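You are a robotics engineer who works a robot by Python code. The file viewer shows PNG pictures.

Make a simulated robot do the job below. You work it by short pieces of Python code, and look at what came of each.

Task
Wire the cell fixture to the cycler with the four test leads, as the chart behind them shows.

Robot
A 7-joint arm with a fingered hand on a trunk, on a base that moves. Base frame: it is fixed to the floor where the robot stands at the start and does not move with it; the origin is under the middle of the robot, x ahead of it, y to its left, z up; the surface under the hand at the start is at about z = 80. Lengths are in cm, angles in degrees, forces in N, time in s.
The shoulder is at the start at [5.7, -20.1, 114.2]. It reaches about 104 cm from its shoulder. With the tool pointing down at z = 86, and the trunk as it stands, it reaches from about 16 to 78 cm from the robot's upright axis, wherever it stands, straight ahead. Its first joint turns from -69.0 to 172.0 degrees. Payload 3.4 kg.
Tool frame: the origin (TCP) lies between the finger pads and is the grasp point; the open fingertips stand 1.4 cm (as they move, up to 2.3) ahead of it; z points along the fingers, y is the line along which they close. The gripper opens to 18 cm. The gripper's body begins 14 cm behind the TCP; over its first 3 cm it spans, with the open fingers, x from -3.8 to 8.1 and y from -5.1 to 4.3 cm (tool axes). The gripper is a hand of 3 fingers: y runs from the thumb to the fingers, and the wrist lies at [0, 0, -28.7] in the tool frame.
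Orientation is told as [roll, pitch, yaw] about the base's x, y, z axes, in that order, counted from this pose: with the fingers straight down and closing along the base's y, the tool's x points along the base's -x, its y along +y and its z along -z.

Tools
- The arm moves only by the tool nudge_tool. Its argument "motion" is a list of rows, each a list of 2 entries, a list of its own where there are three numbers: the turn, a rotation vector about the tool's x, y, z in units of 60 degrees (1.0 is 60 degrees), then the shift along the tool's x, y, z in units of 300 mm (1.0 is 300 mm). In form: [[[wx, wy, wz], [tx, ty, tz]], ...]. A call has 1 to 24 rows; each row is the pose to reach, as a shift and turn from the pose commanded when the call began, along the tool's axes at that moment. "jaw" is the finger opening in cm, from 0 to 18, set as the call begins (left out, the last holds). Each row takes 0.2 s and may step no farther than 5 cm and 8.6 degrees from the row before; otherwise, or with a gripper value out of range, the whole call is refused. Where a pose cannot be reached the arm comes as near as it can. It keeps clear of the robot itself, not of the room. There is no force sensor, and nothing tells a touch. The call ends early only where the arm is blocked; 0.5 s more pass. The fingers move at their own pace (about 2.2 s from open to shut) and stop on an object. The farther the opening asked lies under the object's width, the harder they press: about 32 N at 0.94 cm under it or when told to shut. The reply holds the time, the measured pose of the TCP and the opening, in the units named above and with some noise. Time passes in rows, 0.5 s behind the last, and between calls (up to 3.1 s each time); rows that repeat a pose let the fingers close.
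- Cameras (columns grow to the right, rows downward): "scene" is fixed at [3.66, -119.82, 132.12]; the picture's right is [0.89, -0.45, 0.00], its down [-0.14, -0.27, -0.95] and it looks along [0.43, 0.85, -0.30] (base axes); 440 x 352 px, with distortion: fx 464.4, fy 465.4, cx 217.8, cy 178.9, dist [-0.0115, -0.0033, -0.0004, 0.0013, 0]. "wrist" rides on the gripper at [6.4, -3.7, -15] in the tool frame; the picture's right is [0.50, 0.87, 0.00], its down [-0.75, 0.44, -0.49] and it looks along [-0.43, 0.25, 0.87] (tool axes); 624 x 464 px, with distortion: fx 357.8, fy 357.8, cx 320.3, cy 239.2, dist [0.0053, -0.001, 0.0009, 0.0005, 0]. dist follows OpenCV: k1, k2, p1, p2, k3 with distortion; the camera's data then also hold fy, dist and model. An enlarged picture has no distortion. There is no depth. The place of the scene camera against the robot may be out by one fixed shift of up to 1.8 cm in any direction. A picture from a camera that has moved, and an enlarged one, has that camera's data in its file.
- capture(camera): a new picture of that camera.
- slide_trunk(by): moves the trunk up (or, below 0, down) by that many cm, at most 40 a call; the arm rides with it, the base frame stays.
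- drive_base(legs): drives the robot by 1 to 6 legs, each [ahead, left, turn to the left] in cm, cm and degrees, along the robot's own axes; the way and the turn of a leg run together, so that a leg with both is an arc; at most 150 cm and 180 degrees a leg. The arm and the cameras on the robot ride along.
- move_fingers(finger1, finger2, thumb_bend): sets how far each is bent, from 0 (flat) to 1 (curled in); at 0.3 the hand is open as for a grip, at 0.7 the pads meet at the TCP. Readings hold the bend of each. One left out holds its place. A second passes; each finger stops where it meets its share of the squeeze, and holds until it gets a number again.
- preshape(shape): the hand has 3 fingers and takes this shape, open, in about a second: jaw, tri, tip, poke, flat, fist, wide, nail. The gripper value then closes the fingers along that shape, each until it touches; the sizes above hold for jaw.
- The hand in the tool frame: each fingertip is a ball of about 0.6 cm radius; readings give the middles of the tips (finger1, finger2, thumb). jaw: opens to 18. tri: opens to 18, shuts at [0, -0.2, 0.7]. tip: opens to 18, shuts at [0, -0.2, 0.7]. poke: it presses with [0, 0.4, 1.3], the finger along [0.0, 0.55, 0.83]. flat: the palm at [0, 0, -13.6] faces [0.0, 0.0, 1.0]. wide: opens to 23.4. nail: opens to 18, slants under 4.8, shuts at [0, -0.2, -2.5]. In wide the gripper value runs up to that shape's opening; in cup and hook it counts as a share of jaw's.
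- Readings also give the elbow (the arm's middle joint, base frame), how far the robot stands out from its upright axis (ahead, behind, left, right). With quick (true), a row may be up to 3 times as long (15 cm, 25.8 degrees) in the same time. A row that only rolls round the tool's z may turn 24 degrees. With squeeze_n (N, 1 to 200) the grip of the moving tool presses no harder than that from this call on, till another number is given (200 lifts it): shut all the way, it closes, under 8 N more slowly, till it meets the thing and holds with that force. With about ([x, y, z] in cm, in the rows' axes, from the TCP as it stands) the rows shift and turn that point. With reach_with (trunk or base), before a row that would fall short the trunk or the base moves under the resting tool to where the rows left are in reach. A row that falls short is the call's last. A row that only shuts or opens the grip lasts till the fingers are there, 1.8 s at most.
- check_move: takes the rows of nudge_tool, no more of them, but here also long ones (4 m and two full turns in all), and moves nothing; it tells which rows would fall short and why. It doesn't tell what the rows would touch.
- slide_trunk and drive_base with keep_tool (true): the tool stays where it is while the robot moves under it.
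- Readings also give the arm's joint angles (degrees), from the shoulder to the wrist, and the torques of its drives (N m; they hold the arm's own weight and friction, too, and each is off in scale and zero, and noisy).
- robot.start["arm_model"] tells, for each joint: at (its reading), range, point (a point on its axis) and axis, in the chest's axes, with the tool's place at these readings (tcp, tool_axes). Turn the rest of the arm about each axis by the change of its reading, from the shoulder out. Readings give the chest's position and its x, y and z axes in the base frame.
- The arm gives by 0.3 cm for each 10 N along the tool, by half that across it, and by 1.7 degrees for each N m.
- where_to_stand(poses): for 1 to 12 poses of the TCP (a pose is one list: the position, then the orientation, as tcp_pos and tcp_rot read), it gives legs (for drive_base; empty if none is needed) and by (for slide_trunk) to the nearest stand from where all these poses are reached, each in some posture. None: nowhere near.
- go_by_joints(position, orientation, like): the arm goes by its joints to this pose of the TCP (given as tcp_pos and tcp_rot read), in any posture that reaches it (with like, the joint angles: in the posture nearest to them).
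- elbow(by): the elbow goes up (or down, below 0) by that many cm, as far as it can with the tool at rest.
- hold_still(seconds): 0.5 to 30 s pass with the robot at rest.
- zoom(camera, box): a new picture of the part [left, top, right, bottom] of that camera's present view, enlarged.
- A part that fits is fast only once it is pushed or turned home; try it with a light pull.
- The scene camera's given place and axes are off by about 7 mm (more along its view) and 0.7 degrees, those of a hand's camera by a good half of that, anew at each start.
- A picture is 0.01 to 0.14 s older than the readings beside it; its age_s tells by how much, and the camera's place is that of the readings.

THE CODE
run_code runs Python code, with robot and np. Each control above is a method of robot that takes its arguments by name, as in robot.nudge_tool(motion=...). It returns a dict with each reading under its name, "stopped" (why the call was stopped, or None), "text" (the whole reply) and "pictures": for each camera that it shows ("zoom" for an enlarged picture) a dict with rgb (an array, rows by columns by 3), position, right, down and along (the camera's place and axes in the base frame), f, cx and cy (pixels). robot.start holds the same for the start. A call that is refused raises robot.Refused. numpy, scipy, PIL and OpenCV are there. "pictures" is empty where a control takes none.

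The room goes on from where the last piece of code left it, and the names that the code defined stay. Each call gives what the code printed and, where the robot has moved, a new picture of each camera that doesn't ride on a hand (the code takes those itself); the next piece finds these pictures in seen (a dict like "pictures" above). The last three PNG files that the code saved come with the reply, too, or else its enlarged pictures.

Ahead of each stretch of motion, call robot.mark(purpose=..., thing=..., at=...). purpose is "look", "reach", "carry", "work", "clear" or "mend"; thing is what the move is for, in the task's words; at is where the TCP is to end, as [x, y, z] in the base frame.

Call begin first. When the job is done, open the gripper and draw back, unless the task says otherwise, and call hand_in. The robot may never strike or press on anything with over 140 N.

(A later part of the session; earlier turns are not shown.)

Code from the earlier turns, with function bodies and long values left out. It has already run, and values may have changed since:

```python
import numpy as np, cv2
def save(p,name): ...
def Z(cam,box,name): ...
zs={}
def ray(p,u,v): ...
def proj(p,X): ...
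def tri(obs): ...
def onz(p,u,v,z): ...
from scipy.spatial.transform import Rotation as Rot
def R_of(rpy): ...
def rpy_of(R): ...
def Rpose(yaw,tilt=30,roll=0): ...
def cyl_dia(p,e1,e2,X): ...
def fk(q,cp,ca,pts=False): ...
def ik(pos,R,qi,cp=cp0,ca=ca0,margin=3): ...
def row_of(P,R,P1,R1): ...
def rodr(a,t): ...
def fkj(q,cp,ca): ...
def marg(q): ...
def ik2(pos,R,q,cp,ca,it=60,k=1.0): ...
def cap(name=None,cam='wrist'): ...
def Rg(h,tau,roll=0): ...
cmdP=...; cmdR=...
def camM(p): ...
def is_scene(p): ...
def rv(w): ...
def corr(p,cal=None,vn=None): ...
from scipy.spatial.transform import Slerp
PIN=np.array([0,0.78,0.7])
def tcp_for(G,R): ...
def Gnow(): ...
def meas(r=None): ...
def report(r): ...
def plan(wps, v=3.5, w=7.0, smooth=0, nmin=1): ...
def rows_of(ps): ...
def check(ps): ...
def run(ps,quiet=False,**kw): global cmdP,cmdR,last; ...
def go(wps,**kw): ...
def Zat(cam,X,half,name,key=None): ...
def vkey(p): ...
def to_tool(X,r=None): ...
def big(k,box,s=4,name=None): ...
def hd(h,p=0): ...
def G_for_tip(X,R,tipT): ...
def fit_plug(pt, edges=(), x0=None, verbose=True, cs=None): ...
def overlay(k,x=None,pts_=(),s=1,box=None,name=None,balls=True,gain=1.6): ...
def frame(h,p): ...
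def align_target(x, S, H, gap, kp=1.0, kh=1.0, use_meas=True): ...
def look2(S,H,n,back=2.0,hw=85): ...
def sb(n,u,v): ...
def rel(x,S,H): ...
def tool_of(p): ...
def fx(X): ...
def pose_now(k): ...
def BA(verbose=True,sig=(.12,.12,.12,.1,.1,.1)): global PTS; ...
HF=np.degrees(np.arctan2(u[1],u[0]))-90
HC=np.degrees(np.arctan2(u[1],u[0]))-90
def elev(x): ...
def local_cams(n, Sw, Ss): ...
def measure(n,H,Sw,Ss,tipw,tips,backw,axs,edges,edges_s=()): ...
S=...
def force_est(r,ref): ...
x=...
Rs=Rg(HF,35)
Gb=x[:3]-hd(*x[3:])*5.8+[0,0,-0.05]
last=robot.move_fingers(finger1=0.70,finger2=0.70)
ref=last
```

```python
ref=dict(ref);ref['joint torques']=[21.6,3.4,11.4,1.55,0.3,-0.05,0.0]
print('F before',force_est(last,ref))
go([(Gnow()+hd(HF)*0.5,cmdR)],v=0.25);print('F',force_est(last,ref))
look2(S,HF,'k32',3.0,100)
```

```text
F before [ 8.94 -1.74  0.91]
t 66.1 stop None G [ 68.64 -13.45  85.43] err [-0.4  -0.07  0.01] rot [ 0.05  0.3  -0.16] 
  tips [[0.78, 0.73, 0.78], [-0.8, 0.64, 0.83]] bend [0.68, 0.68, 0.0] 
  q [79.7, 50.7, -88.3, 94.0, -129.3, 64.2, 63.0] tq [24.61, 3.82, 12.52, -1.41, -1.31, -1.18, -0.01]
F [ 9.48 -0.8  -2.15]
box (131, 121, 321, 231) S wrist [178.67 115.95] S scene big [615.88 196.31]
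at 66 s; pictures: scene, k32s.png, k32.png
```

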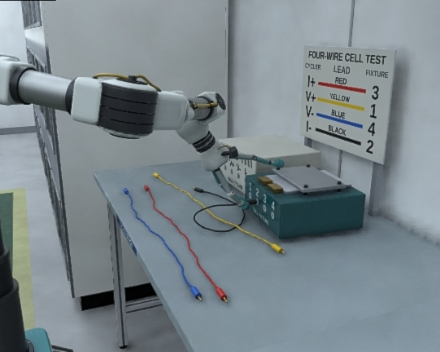

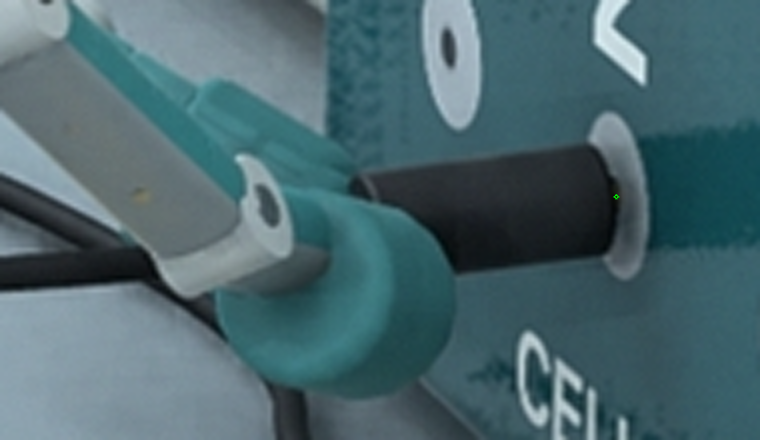

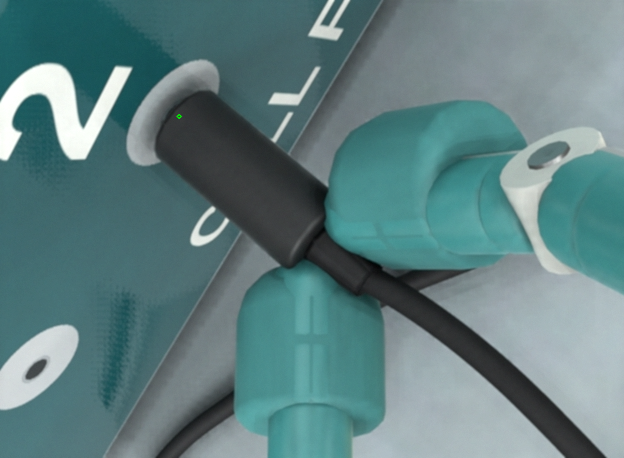

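```python
go([(Gnow()+hd(HF)*0.45+[0,0,0.08],cmdR)],v=0.25);print('F',force_est(last,ref))
look2(S,HF,'k33',3.0,100)
```

```text
t 66.7 stop None G [ 68.67 -13.32  85.32] err [-0.81  0.14 -0.18] rot [ 0.11  0.59 -0.06] 
  tips [[0.67, 0.35, 0.7], [-0.83, 0.36, 0.82]] bend [0.7, 0.69, 0.0] 
  q [79.6, 50.6, -88.4, 93.7, -129.0, 64.2, 62.7] tq [29.16, 3.03, 15.44, -2.46, -2.44, -1.63, 0.02]
F [12.44 -1.98  2.56]
box (131, 121, 321, 231) S wrist [177.55 116.75] S scene big [615.88 196.31]
at 67 s; pictures: scene, k33s.png, k33.png
```

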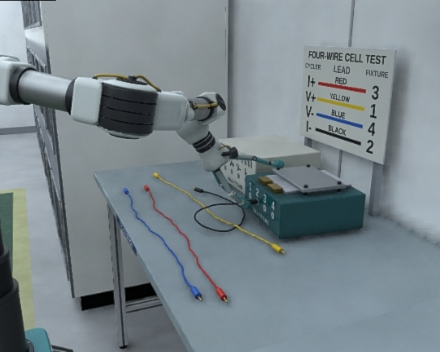

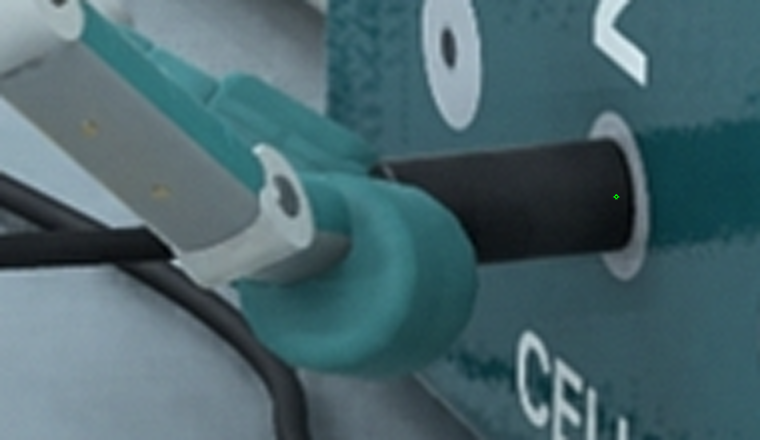

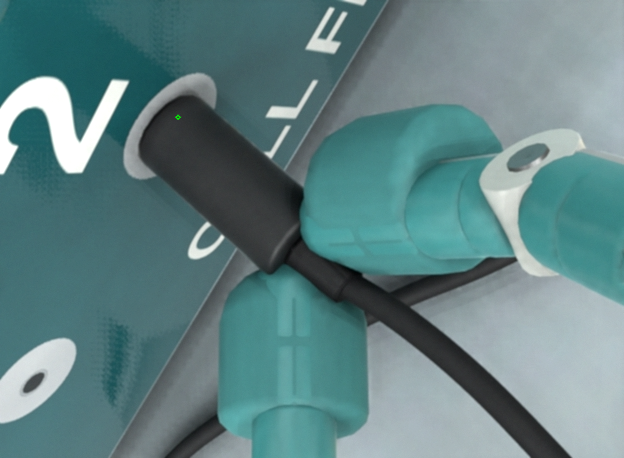

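```python
go([(Gnow()-hd(HF)*1.5,cmdR)],v=0.5);print('F',force_est(last,ref))
look2(S,HF,'k34',3.0,100)
```

```text
t 68.1 stop None G [ 68.26 -13.05  85.58] err [0.25 0.14 0.08] rot [ 0.06 -0.21 -0.26] 
  tips [[0.82, 0.47, 0.78], [-0.73, 0.56, 0.75]] bend [0.69, 0.69, 0.0] 
  q [79.6, 51.3, -88.1, 96.0, -130.4, 65.0, 64.5] tq [19.9, 2.04, 9.59, 2.36, 1.09, 0.2, 0.0]
F [-2.3   1.1  -2.05]
box (131, 121, 321, 231) S wrist [183.14 122.32] S scene big [615.88 196.31]
at 69 s; pictures: scene, k34s.png, k34.png
```

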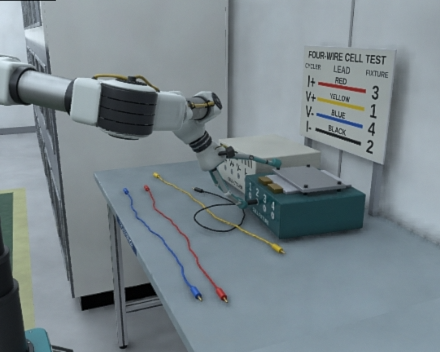

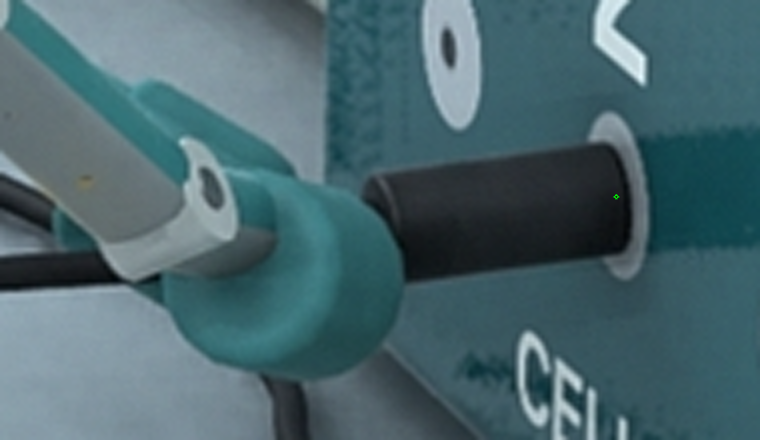

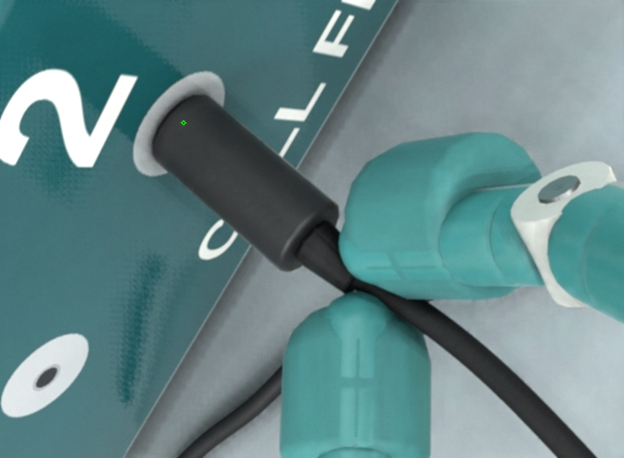

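```python
def plug_from(tip,back):
    d=np.array(tip)-back;return np.r_[tip[0],tip[1],80.63,np.degrees(np.arctan2(d[1],d[0])),0]
Zat('scene',np.array([67,15,81.]),37,'t1')
xs=plug_from([66.43,19.35,80.63],[68.47,14.07,80.63])
overlay('t1',xs,[],4,(125,115,315,225),balls=False)
```

```text
at 69 s; pictures: t1.png, t1_o.png
```

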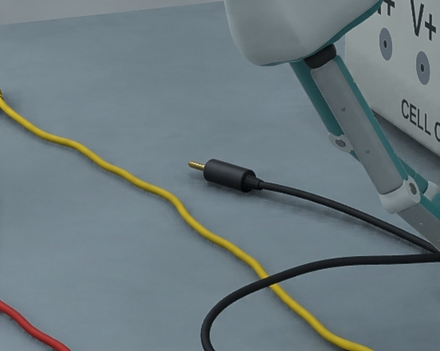

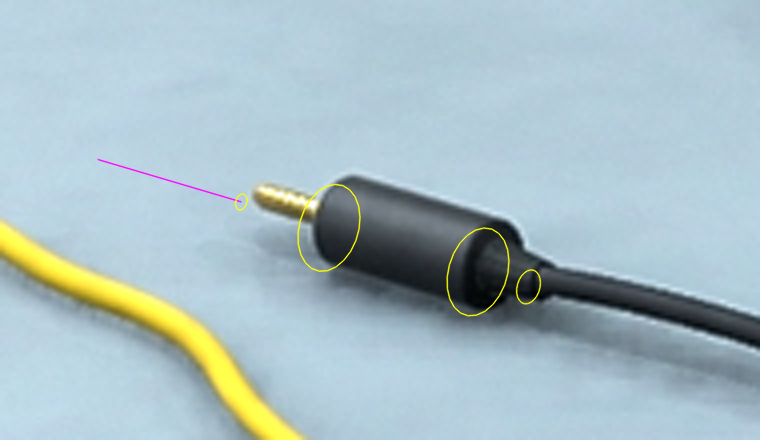

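```python
zs['t1']['box']=(125,115,315,225)
xs=plug_from(onz(corr(zs['t1']),*sb('t1',256,195),80.63),onz(corr(zs['t1']),*sb('t1',542,280),80.63));print(xs)
OPEN=0.642;SG=3.85
Rs=Rg(xs[3],39);Gr=xs[:3]-hd(xs[3])*SG;Gr[2]=80.97
robot.mark(purpose='clear',thing='black lead, right plug',at=(cmdP+[-0.5,0,3]).tolist())
last=robot.move_fingers(finger1=OPEN,finger2=OPEN)
robot.mark(purpose='reach',thing='black lead, left plug',at=tcp_for(Gr,Rs).tolist())
go([(Gnow()+[-0.5,0,3.0],cmdR),([65,-3,90],Rg(35,37)),([67,11,87.5],Rg(95,39)),(Gr+[0,0,2.2],Rs)],v=3.5,w=8,smooth=0.6,squeeze_n=12)
def look1(G,n,xs=None):
    Zat('wrist',G,90,n);Zat('scene',G+[0,0,0.3],37,n+'s');zs[n+'s']['box']=(125,120,315,230);pose_now(n)
    overlay(n+'s',xs,[],4,(125,120,315,230),n+'s.png',gain=1.3);overlay(n,xs,name=n+'_o.png',gain=1.3)
look1(Gr,'l1',xs)
```

```text
[ 66.75  19.51  80.63 110.91   0.  ]
t 75.1 stop None G [68.3  16.02 83.12] err [ 0.17  0.1  -0.04] rot [ 0.09  0.04 -0.31] 
  tips [[1.6, 1.03, 0.77], [-1.65, 1.03, 0.64]] bend [0.64, 0.64, 0.0] 
  q [74.4, 6.9, -84.1, 18.1, -60.5, 83.2, -107.0] tq [29.79, 0.32, 5.25, 1.82, 1.14, 0.17, 0.02]
G read [68.3  16.02 83.12] G pic [68.17 15.99 83.06] G cmd [68.13 15.92 83.17]
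at 75 s; pictures: scene, l1.png, l1s.png, l1_o.png
```

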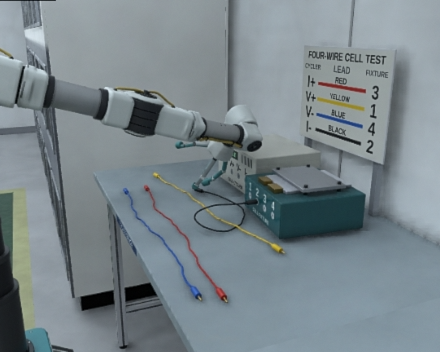

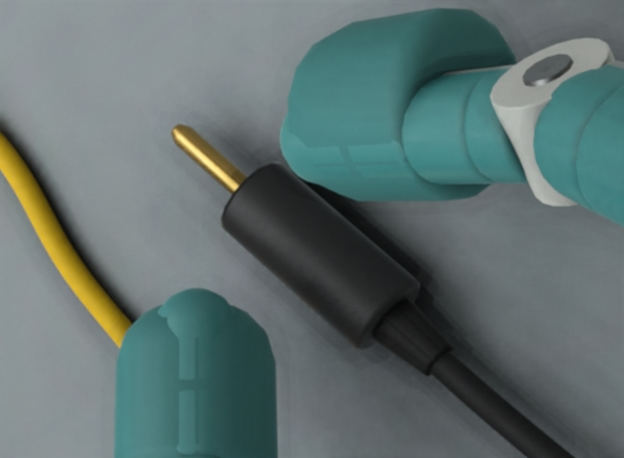

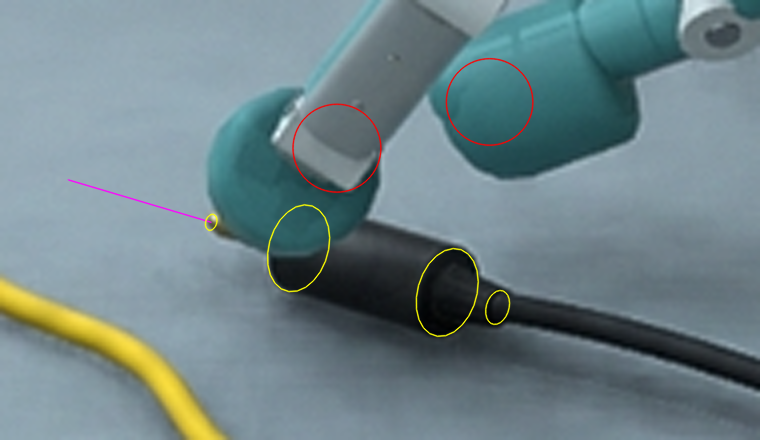

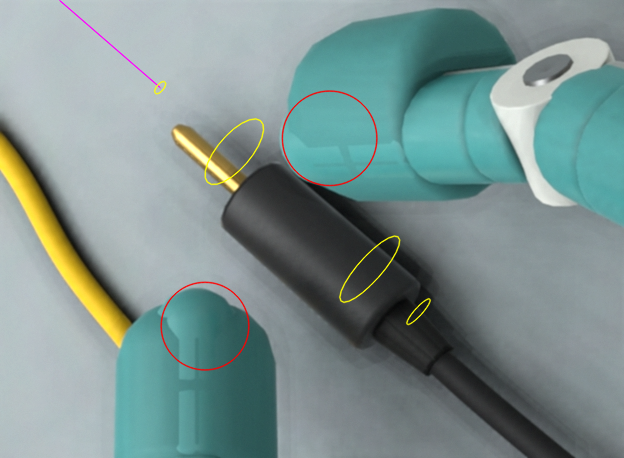

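```python
xs=fit_plug([('l1',176,128,0),('l1',439,362,5.8),('t1',*sb('t1',256,195),0),('t1',*sb('t1',542,280),5.8)],[('l1',224,230,.65),('l1',357,346,.65),('l1',280,165,.65),('l1',417,280,.65)],x0=xs)
def descend(xs,n,zc=80.97,tau=None,s=None,R=None):
    P,R_=tool_of(zs[n]);Gp=P+R_@PIN
    Gr=xs[:3]-hd(*xs[3:])*(s or SG);Gc=Gnow()+(Gr-Gp);Gc[2]=zc
    tau=tau or np.degrees(np.arccos(-cmdR[2,2]))
    Rn=Rg(xs[3],tau) if R is None else R
    print('plug mid',Gr,'to',Gc)
    go([(Gc+[0,0,1.2],Rn),(Gc,Rn)],v=0.8,w=3);return Gr
```

```text
tip [66.6  18.84 80.76] heading 111.5 pitch -0.1 rms 0.071
at 75 s; pictures: none, as the robot has not moved
```

```python
xs=fit_plug([('l1',176,128,0),('l1',439,362,5.8)],[('l1',224,230,.65),('l1',357,346,.65),('l1',280,165,.65),('l1',417,280,.65)],x0=xs)
xs=plug_from(onz(corr(zs['l1']),176,128,80.68),onz(corr(zs['l1']),439,362,80.68));print(xs)
Gr=descend(xs,'l1',80.97)
look1(Gr,'l2',xs)
```

```text
tip [66.9  18.58 81.1 ] heading 112.4 pitch -3.9 rms 0.014
[ 66.69  18.74  80.63 110.58   0.  ]
plug mid [68.04 15.14 80.63] to [68.   15.07 80.97]
t 76.6 stop None G [68.16 15.1  80.96] err [ 0.16  0.03 -0.  ] rot [ 0.16 -0.15  0.12] 
  tips [[1.6, 1.03, 0.77], [-1.65, 1.03, 0.64]] bend [0.64, 0.64, 0.0] 
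  q [73.1, 4.8, -84.3, 12.2, -60.0, 84.0, -111.2] tq [30.83, 0.13, 4.05, 0.96, 1.02, 0.28, -0.02]
G read [68.16 15.1  80.96] G pic [68.17 15.23 81.03] G cmd [68.   15.07 80.97]
at 77 s; pictures: scene, l2.png, l2s.png, l2_o.png
```

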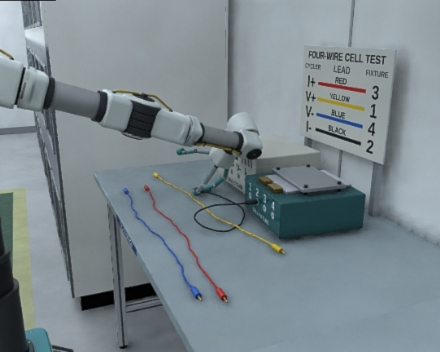

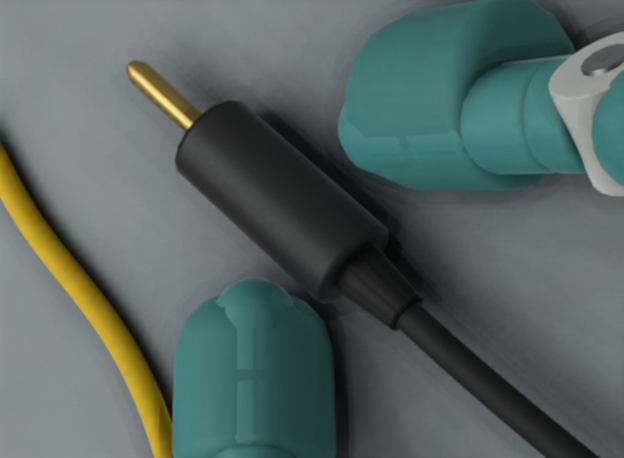

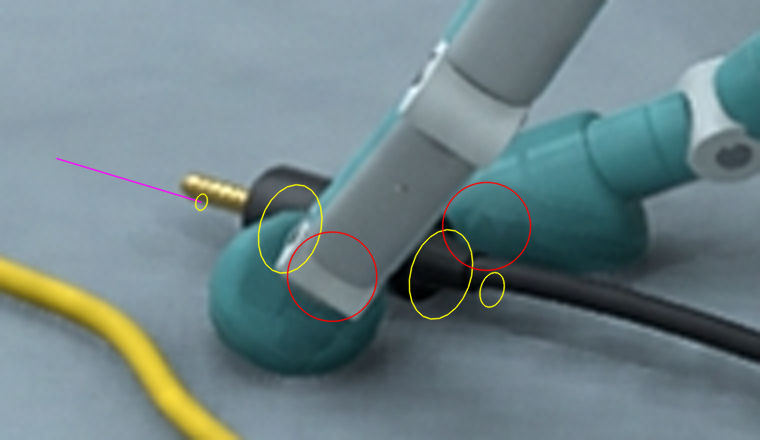

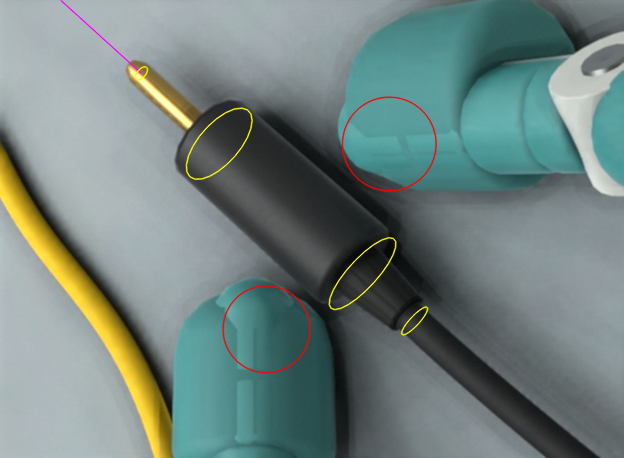

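```python
last=robot.move_fingers(finger1=0.70,finger2=0.70);report(last)
robot.mark(purpose='carry',thing='black lead, left plug, to cycler I-',at=[74.5,4.8,86.5])
go([(Gnow()+[-0.3,-0.6,2.5],cmdR)],v=0.8)
look1(Gnow(),'l3')
```

```text
t 77.8 stop None G [68.18 15.06 80.97] err [ 0.18 -0.01  0.01] rot [ 0.13 -0.06  0.12] 
  tips [[1.12, 0.5, 0.96], [-1.11, 0.6, 0.94]] bend [0.67, 0.67, 0.0] 
  q [73.1, 4.9, -84.3, 12.3, -60.1, 83.9, -111.2] tq [29.96, 0.23, 4.16, 1.03, 1.09, 0.24, 0.0]
t 79.2 stop None G [67.65 14.58 83.53] err [-0.05  0.11  0.07] rot [ 0.16 -0.15  0.12] 
  tips [[1.14, 0.61, 0.88], [-0.97, 0.58, 0.87]] bend [0.67, 0.67, 0.0] 
  q [74.2, 11.2, -83.6, 24.9, -61.2, 82.4, -104.6] tq [30.75, 1.07, 6.21, 1.55, 1.19, 0.28, -0.01]
G read [67.65 14.58 83.53] G pic [67.52 14.53 83.51] G cmd [67.7  14.47 83.47]
at 79 s; pictures: scene, l3.png, l3s.png, l3_o.png
```

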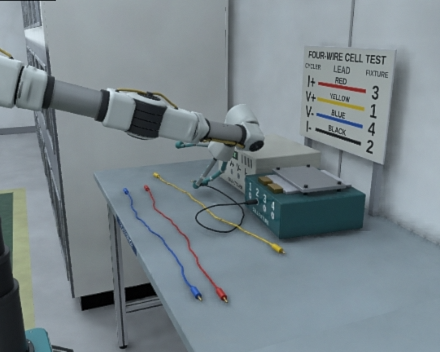

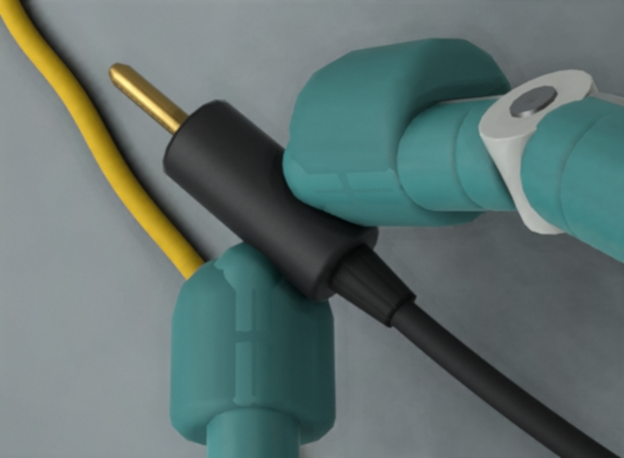

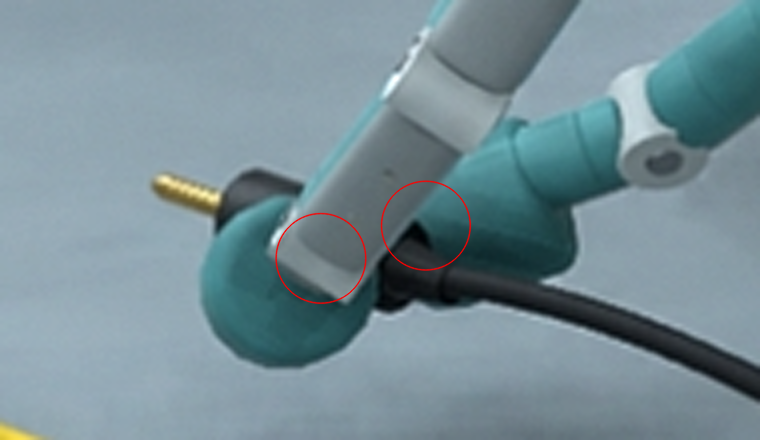

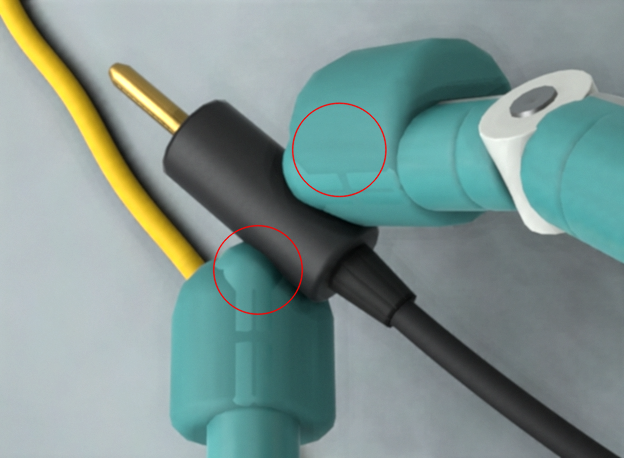

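```python
x=fit_plug([('l3',113,67,0),('l3',403,311,5.8),('l3s',*sb('l3s',153,183),0),('l3s',*sb('l3s',452,285),5.8)],[('l3',165,168,.65),('l3',308,297,.65),('l3',225,101,.65),('l3',375,228,.65)]);elev(x)
S=PTS['I-'];H=HC
Gt,Rt_=align_target(x,S,H,1.2,kp=1.0);print(Gt,rpy_of(Rt_))
def mid(Ra,Rb,t): return Slerp([0,1],Rot.from_matrix([Ra,Rb]))(t).as_matrix()
def thumb_z(G,R): return (tcp_for(G,R)+R@np.array([0.08,-13.74,-1.5]))
print(thumb_z(Gt,Rt_))
```

```text
tip [65.98 18.44 83.52] heading 111.6 pitch 2.6 rms 0.054
  ball along 3.97 left -1.27 up 0.17
  ball along 3.92 left 0.84 up 0.18
[73.88  4.7  85.98] [-36.38   0.05  84.11]
[84.2   3.56 96.36]
at 79 s; pictures: none, as the robot has not moved
```

```python
Gt,Rt_=align_target(x,S,H,1.2,kp=0.5)
go([([66.5,11,86.3],mid(cmdR,Rt_,0.3)),([68,6,86.8],mid(cmdR,Rt_,0.85)),(Gt-hd(H)*2.5+[0,0,0.3],Rt_),(Gt,Rt_)],v=2.0,w=6.5,smooth=0.8)
look2(S,H,'l4',3.0,100)
```

```text
t 84.5 stop None G [74.16  4.66 85.97] err [ 0.29 -0.04  0.09] rot [ 0.01 -0.11 -0.11] 
  tips [[1.14, 0.61, 0.88], [-1.02, 0.64, 0.87]] bend [0.67, 0.67, 0.0] 
  q [83.2, 27.3, -92.3, 81.7, -132.8, 66.7, 70.7] tq [26.33, 0.48, 11.15, 1.14, 0.31, -0.11, -0.02]
box (126, 123, 316, 233) S wrist [194.69 127.11] S scene big [578.3  198.62]
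at 85 s; pictures: scene, l4s.png, l4.png
```

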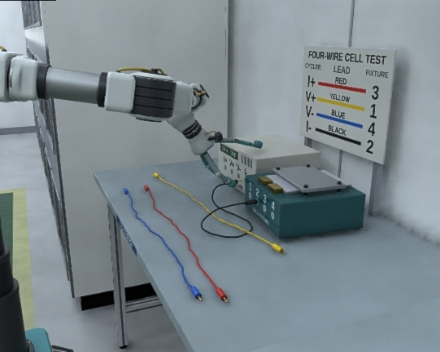

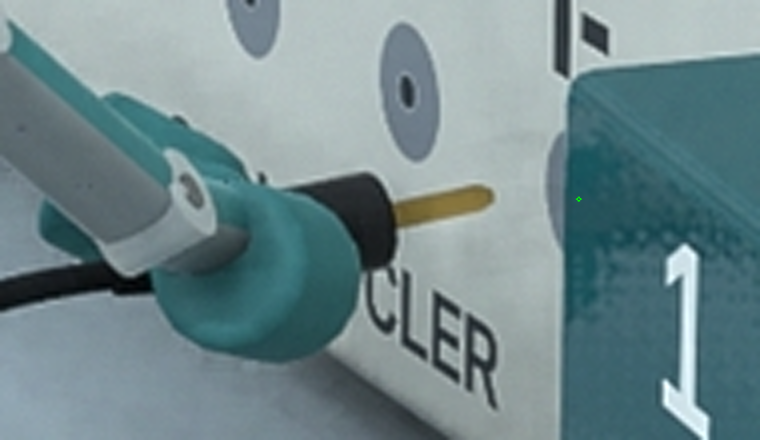

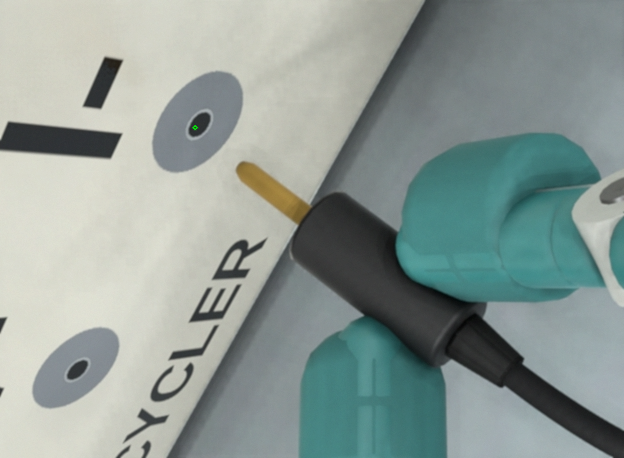

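```python
def bigproj(n,X): return (proj(corr(zs[n]),X)-zs[n]['box'][:2]+.5)*4-.5
off=np.array([407,91.5])-bigproj('l4s',PTS['V-']);Ss=bigproj('l4s',PTS['I-'])+off;print(off,Ss)
S,x=measure('l4',H,(199.5,124),tuple(Ss),(239,166),(494,195),(514,372),[(396,215),(115,277)],[(294,262),(428,364),(342,194),(483,302)],[(365,173),(380,266)])
```

```text
[-4.68 -0.27] [573.62 198.35]
tip [77.94  4.41 86.01] heading -3.1 pitch 4.1 rms 0.017
gap 1.20 left 0.06 up 0.19  dyaw 1.8 pitch 4.1
  ball along 3.59 left -1.11 up 0.17
  ball along 3.51 left 1.05 up 0.16
at 85 s; pictures: none, as the robot has not moved
```

```python
def enter(x,S,H,n,kp=1.0,depth=0.7,what=''):
    global ref
    robot.mark(purpose='work',thing=what,at=(cmdP+hd(H)*(1.8-(x[:3]-S)@hd(H))).tolist())
    ref=last
    g1,R1=align_target(x,S,H,0.45,kp,1,False);g2,_=align_target(x,S,H,-depth,kp,1,False)
    go([(g1,R1),(g2,R1)],v=0.4,w=2.5);print('F',force_est(last,ref))
    look2(S,H,n,2.5,100)
enter(x,S,H,'l5',0.7,what='black lead, left plug, into cycler I-')
```

```text
t 86.1 stop None G [75.71  4.74 85.94] err [-0.06  0.13  0.04] rot [ 0.11  0.31 -0.11] 
  tips [[1.14, 0.61, 0.88], [-1.02, 0.64, 0.87]] bend [0.67, 0.67, 0.0] 
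  q [83.2, 24.6, -90.8, 74.2, -128.4, 66.9, 66.2] tq [27.83, 0.2, 10.58, 0.75, 0.23, -0.07, -0.02]
F [-0.01 -0.38  0.82]
box (127, 125, 317, 235) S wrist [201.61 144.66] S scene big [548.72 201.9 ]
at 86 s; pictures: scene, l5s.png, l5.png
```

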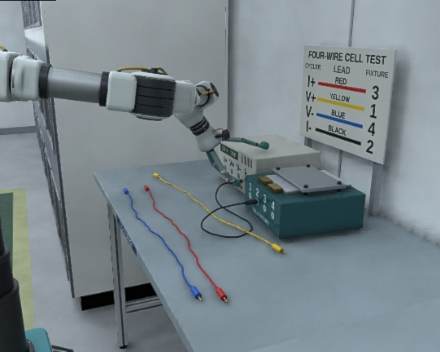

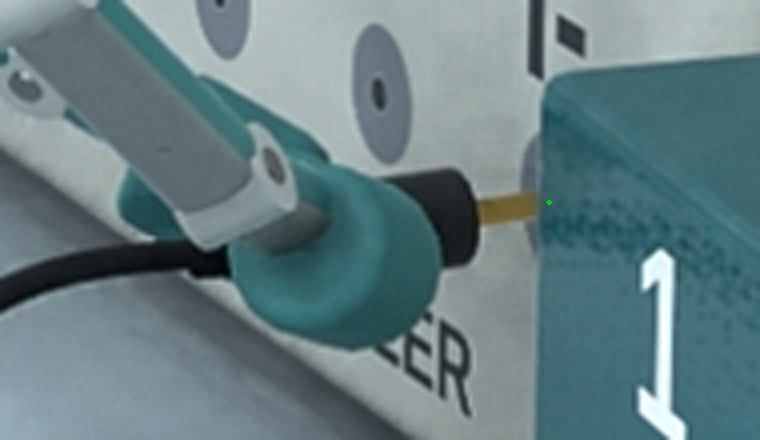

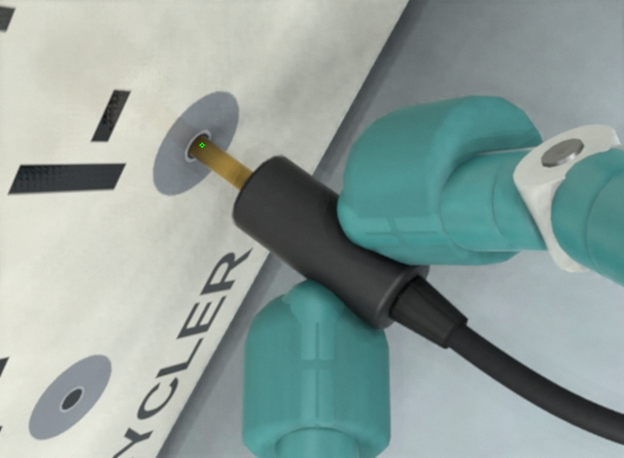

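```python
go([(Gnow()+hd(H)*0.7+[0,0,0.12],cmdR),(Gnow()+hd(H)*1.3+[0,0,0.15],cmdR)],v=0.3,squeeze_n=26);print('F',force_est(last,ref))
look2(S,H,'l6',2.5,100)
```

```text
t 87.7 stop None G [76.86  4.58 86.06] err [-0.2   0.09  0.01] rot [ 0.09  0.21 -0.01] 
  tips [[1.17, 0.77, 0.92], [-1.03, 0.95, 0.9]] bend [0.67, 0.67, 0.0] 
  q [83.1, 23.7, -90.3, 71.3, -127.7, 66.1, 64.2] tq [28.92, 1.53, 11.64, -0.57, -0.61, -0.62, -0.05]
F [ 4.36 -0.62  0.52]
box (127, 125, 317, 235) S wrist [196.13 141.57] S scene big [548.72 201.9 ]
at 88 s; pictures: scene, l6s.png, l6.png
```

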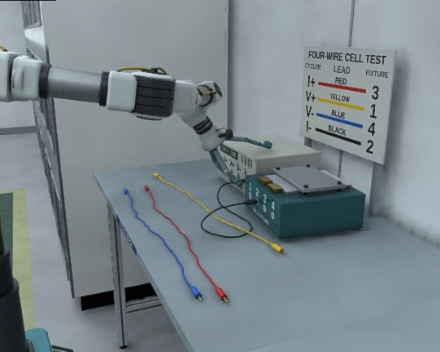

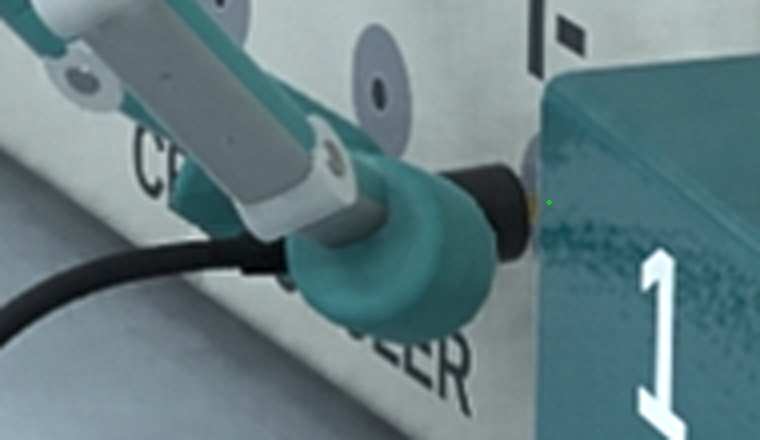

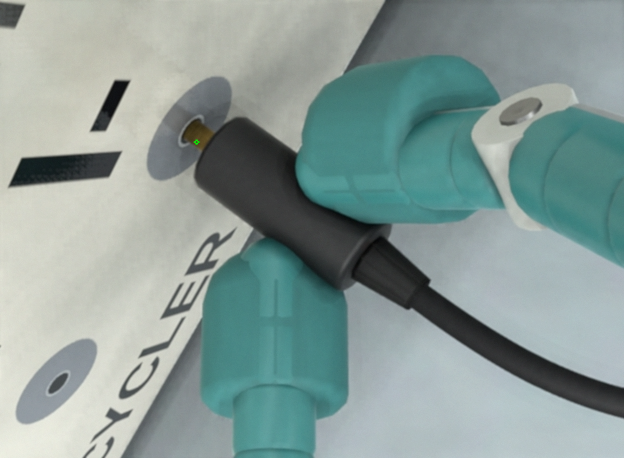

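```python
go([(Gnow()+hd(H)*1.05+[0,0,0.05],cmdR)],v=0.3);print('F',force_est(last,ref))
look2(S,H,'l7',2.5,100)
```

```text
t 89.0 stop None G [77.72  4.62 86.17] err [-0.38  0.21  0.07] rot [ 0.25  0.6  -0.21] 
  tips [[1.08, 1.0, 0.86], [-1.04, 1.2, 0.92]] bend [0.66, 0.66, 0.0] 
  q [83.0, 22.7, -89.9, 68.5, -126.8, 65.4, 62.2] tq [29.27, 1.66, 10.03, -0.97, -1.24, -1.12, -0.01]
F [ 8.4  -0.37 -1.8 ]
box (127, 125, 317, 235) S wrist [193.93 138.48] S scene big [548.72 201.9 ]
at 89 s; pictures: scene, l7s.png, l7.png
```

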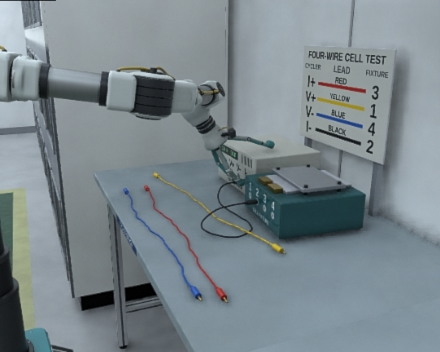

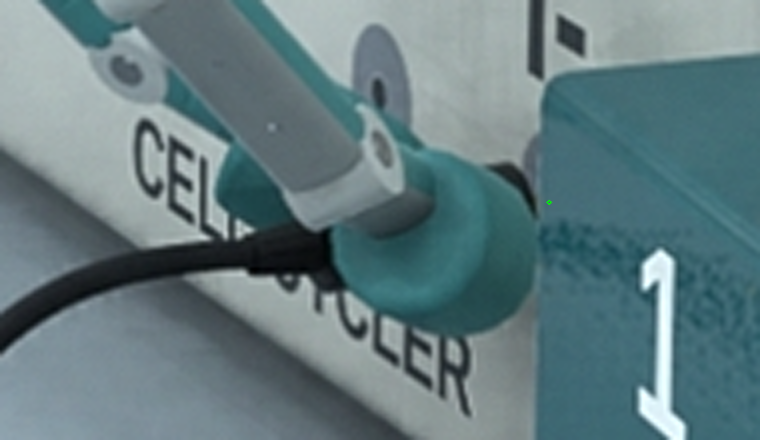

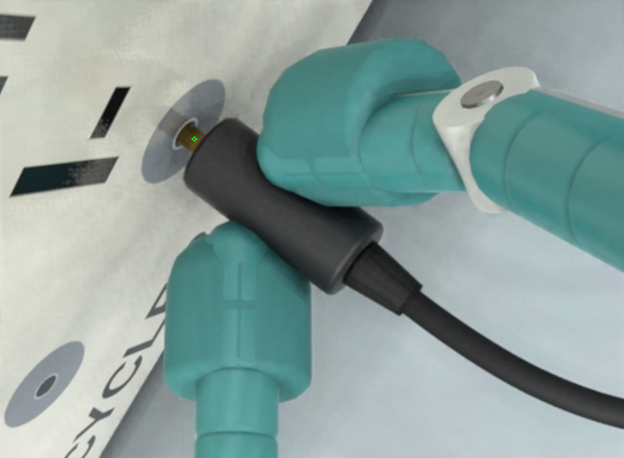

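```python
last=robot.move_fingers(finger1=0.72,finger2=0.72);report(last);print('F',force_est(last,ref))
look2(S,H,'l8',2.5,100)
```

```text
t 90.3 stop None G [78.    4.52 86.06] err [-0.11  0.11 -0.04] rot [ 0.21  0.3  -0.01] 
  tips [[0.35, -0.41, 0.43], [-0.66, -0.11, 0.47]] bend [0.72, 0.71, 0.0] 
  q [83.0, 22.6, -89.9, 68.3, -127.2, 65.0, 62.3] tq [29.4, 2.93, 10.27, 0.27, -0.51, -0.3, -0.02]
F [ 2.51 -1.47  1.5 ]
box (127, 125, 317, 235) S wrist [191.69 136.63] S scene big [548.72 201.9 ]
at 90 s; pictures: scene, l8s.png, l8.png
```

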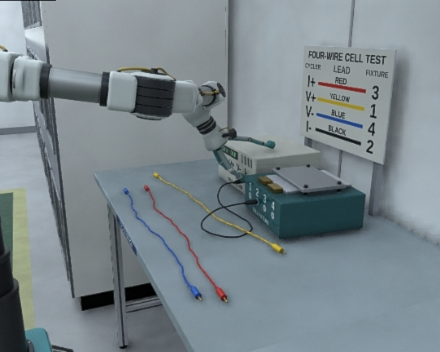

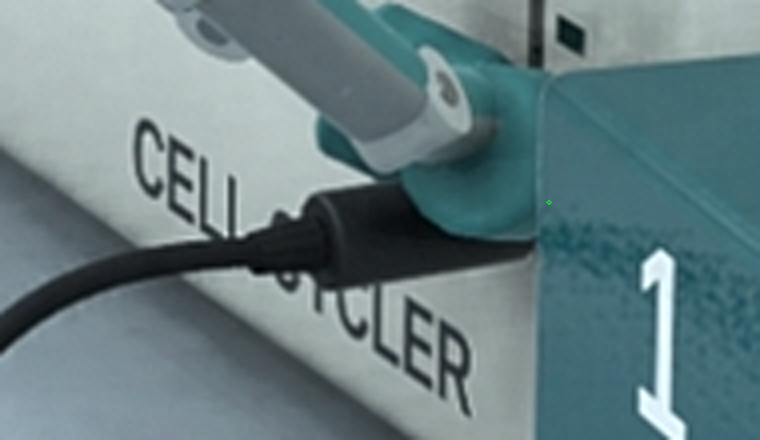

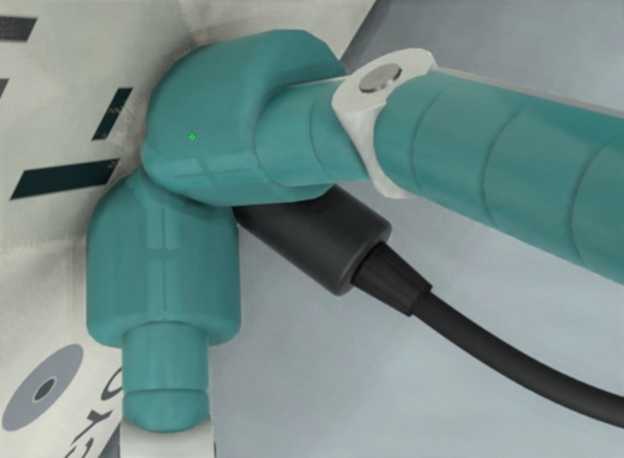

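```python
x=fit_plug([('l8',421,303,5.8),('l8s',*sb('l8s',250,253),5.8),('l8s',*sb('l8s',546,202),None)],[('l8',237,222,.65),('l8',335,292,.65),('l8',388,222,.65),('l8',342,188,.65),('l8s',*sb('l8s',340,289),.65),('l8s',*sb('l8s',525,255),.65),('l8s',*sb('l8s',330,193),.65)],x0=np.r_[S+hd(H),H,0]);rel(x,S,H)
Rs=Rg(H,36)
Gb=x[:3]-hd(*x[3:])*5.8+[0,0,-0.05];print(Gb)
robot.mark(purpose='mend',thing='black lead, left plug, in cycler I-',at=tcp_for(Gb,Rs).tolist())
go([(Gnow()-hd(H)*1.0+[0,0,0.7],cmdR)],v=0.8,squeeze_n=20)
last=robot.move_fingers(finger1=OPEN,finger2=OPEN);report(last)
go([(Gb,Rs)],v=0.9,w=4);ref=last
look2(S,H,'l9',3.0,100);pose_now('l9')
overlay('l9',x,[S]);
```

```text
tip [80.49  4.13 85.89] heading -4.3 pitch 2.6 rms 0.018
gap -1.36 left -0.01 up 0.07  dyaw 0.6 pitch 2.6
[74.71  4.56 85.58]
t 91.1 stop None G [77.04  4.51 86.77] err [-0.07  0.02 -0.03] rot [ 0.16  0.   -0.01] 
  tips [[-0.7, -1.39, -0.27], [-0.14, -0.34, 0.43]] bend [0.76, 0.72, 0.0] 
  q [83.6, 23.7, -89.9, 71.2, -127.4, 66.4, 63.7] tq [28.56, 1.2, 10.17, 1.82, 0.39, 0.0, 0.03]
t 92.1 stop None G [77.12  4.47 86.74] err [ 0.01 -0.02 -0.06] rot [ 0.09  0.21 -0.21] 
  tips [[1.67, 0.94, 0.68], [-1.74, 1.03, 0.75]] bend [0.64, 0.64, 0.0] 
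  q [83.6, 23.7, -89.9, 71.3, -127.4, 66.5, 63.7] tq [28.07, 1.09, 10.26, 0.79, 0.34, -0.06, 0.0]
t 93.2 stop None G [74.82  4.48 85.6 ] err [ 0.11 -0.08  0.02] rot [ 0.12  0.19 -0.11] 
  tips [[1.67, 0.94, 0.68], [-1.74, 1.03, 0.75]] bend [0.64, 0.64, 0.0] 
  q [82.5, 26.9, -91.1, 78.5, -130.2, 65.5, 66.3] tq [26.83, 1.37, 10.65, 1.15, 0.29, -0.1, 0.05]
box (125, 123, 315, 233) S wrist [185.76 119.51] S scene big [577.89 198.54]
G read [74.82  4.48 85.6 ] G pic [74.63  4.66 85.37] G cmd [74.71  4.56 85.58]
at 93 s; pictures: scene, l9s.png, l9.png, l9_o.png
```

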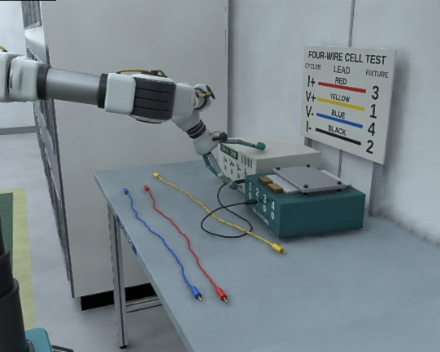

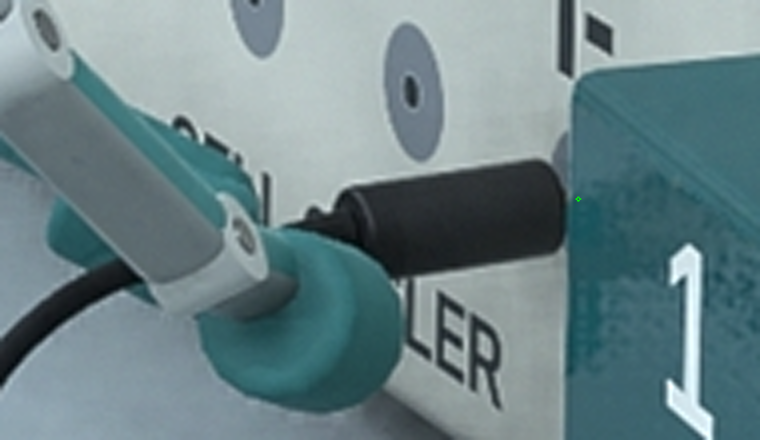

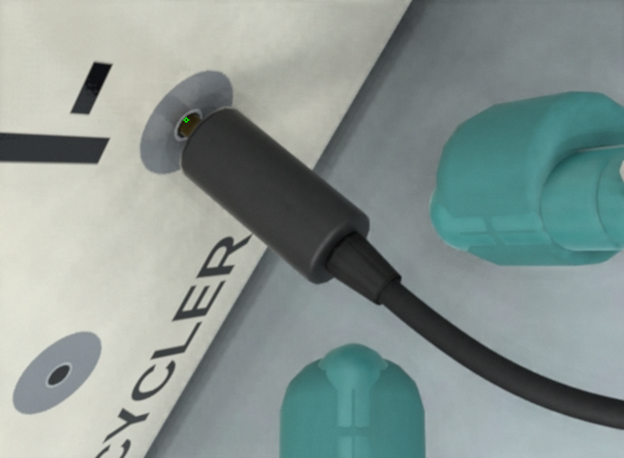

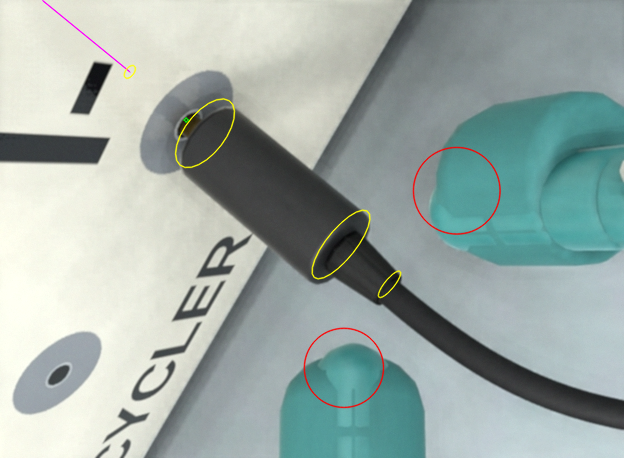

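```python
robot.mark(purpose='work',thing='black lead, left plug, into cycler I-',at=(cmdP+hd(H)*1.8).tolist())
last=robot.move_fingers(finger1=0.70,finger2=0.70);report(last)
go([(Gnow()+hd(H)*1.75+[0,0,0.05],cmdR)],v=0.35);print('F',force_est(last,ref))
look2(S,H,'l10',3.0,100)
```

```text
t 94.4 stop None G [74.64  4.57 85.45] err [-0.07  0.01 -0.13] rot [0.22 0.18 0.09] 
  tips [[0.8, 0.31, 0.81], [-0.61, 0.32, 0.74]] bend [0.69, 0.7, 0.0] 
  q [82.5, 26.9, -91.0, 78.5, -130.0, 65.5, 66.1] tq [28.46, 2.42, 11.29, 0.24, -0.43, -0.22, -0.06]
t 96.4 stop None G [75.72  4.74 85.42] err [-0.72  0.32 -0.21] rot [0.37 0.87 0.09] 
  tips [[0.9, 0.2, 0.79], [-0.74, 0.04, 0.56]] bend [0.69, 0.7, 0.0] 
  q [82.3, 25.7, -90.5, 75.0, -128.7, 64.5, 63.7] tq [34.8, 4.17, 13.88, -2.77, -3.09, -1.87, -0.04]
F [14.45 -1.14  3.2 ]
box (125, 123, 315, 233) S wrist [179.86 114.82] S scene big [577.89 198.54]
at 96 s; pictures: scene, l10s.png, l10.png
```

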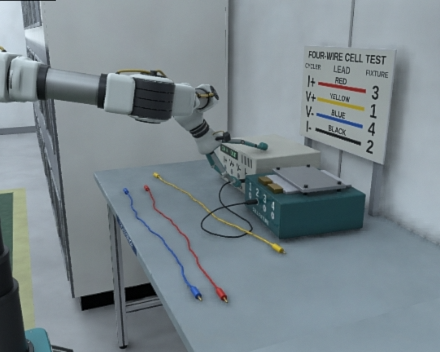

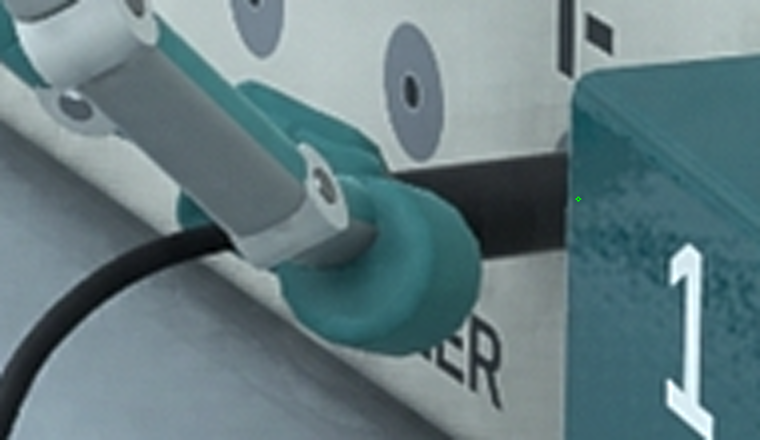

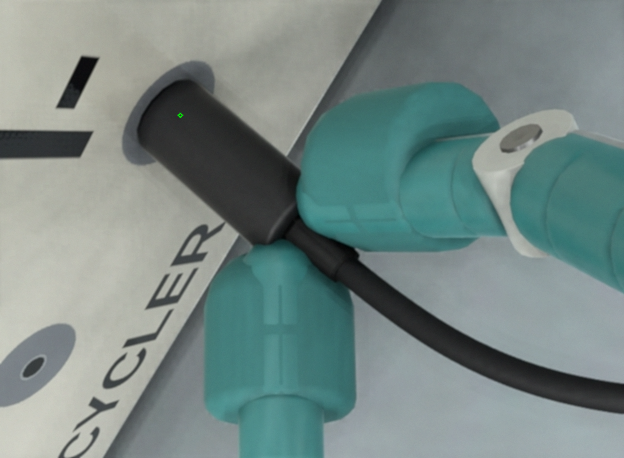

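```python
go([(Gnow()-hd(H)*1.6,cmdR)],v=0.5);print('F',force_est(last,ref))
look2(S,H,'l11',3.0,100)
zs['ov1']=Z('scene',[110,150,320,320],'ov1.png')
```

```text
t 98.0 stop None G [74.74  4.56 85.75] err [-0.12  0.01  0.12] rot [ 0.11  0.09 -0.01] 
  tips [[0.82, 0.86, 0.84], [-0.59, 0.75, 0.74]] bend [0.67, 0.68, 0.0] 
  q [82.5, 27.0, -90.7, 78.6, -130.3, 65.6, 66.0] tq [24.59, 2.24, 9.5, 1.67, 0.53, 0.47, 0.04]
F [-1.78 -1.01 -1.43]
box (125, 123, 315, 233) S wrist [185.24 119.42] S scene big [577.89 198.54]
at 98 s; pictures: scene, l11s.png, l11.png, ov1.png
```

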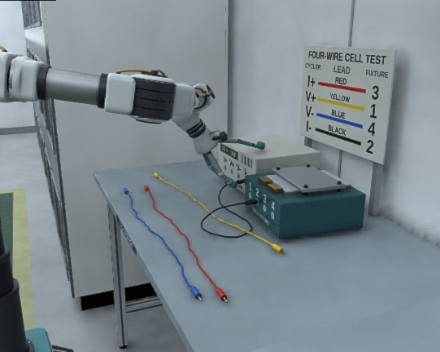

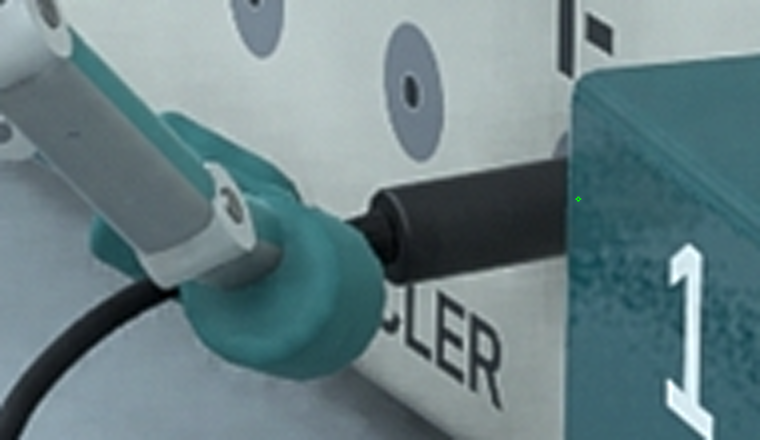

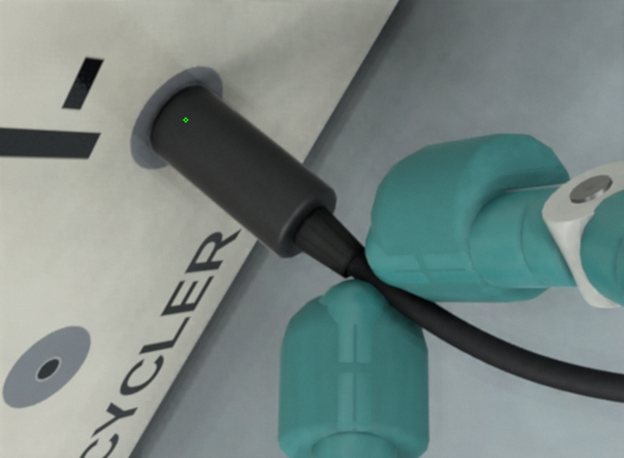

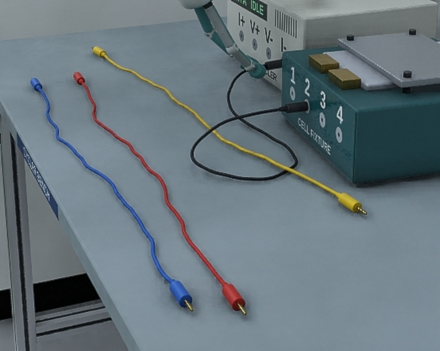

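```python
YL=plug_from(onz(corr(zs['we']),372,396,80.63),onz(corr(zs['we']),289,361,80.63))
RL=plug_from(onz(corr(zs['we']),320,210,80.63),onz(corr(zs['we']),247,155,80.63))
BL=plug_from(onz(corr(zs['we']),451,107,80.63),onz(corr(zs['we']),373,49,80.63));print(YL,RL,BL)
xs=YL;SG=3.7
Rs=Rg(xs[3],38);Gr=xs[:3]-hd(xs[3])*SG;Gr[2]=80.97
robot.mark(purpose='clear',thing='black lead, left plug',at=(cmdP+[-0.5,0,3]).tolist())
last=robot.move_fingers(finger1=OPEN,finger2=OPEN)
robot.mark(purpose='reach',thing='yellow lead, left plug',at=tcp_for(Gr,Rs).tolist())
go([(Gnow()+[-0.7,0,3.0],cmdR),([68,14,89.5],Rg(25,38)),([62,32,87],Rg(xs[3]-5,38)),(Gr+[0,0,2.2],Rs)],v=3.8,w=8,smooth=0.6,squeeze_n=12)
look1(Gr,'y1',xs)
```

```text
[60.75 41.85 80.63 93.42  0.  ] [53.14 29.31 80.63 83.27  0.  ] [45.77 29.54 80.63 85.3   0.  ]
t 102.8 stop None G [61.02 38.21 83.24] err [0.05 0.05 0.07] rot [-0.01  0.1  -0.02] 
  tips [[1.68, 0.99, 0.69], [-1.85, 1.02, 0.71]] bend [0.64, 0.64, 0.0] 
  q [71.9, 3.0, -85.1, 49.3, -75.6, 55.9, -59.0] tq [27.69, -2.06, 9.08, 2.75, 1.08, -0.19, -0.02]
G read [61.02 38.21 83.24] G pic [61.01 38.16 83.24] G cmd [60.97 38.15 83.17]
at 103 s; pictures: scene, y1.png, y1s.png, y1_o.png
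```

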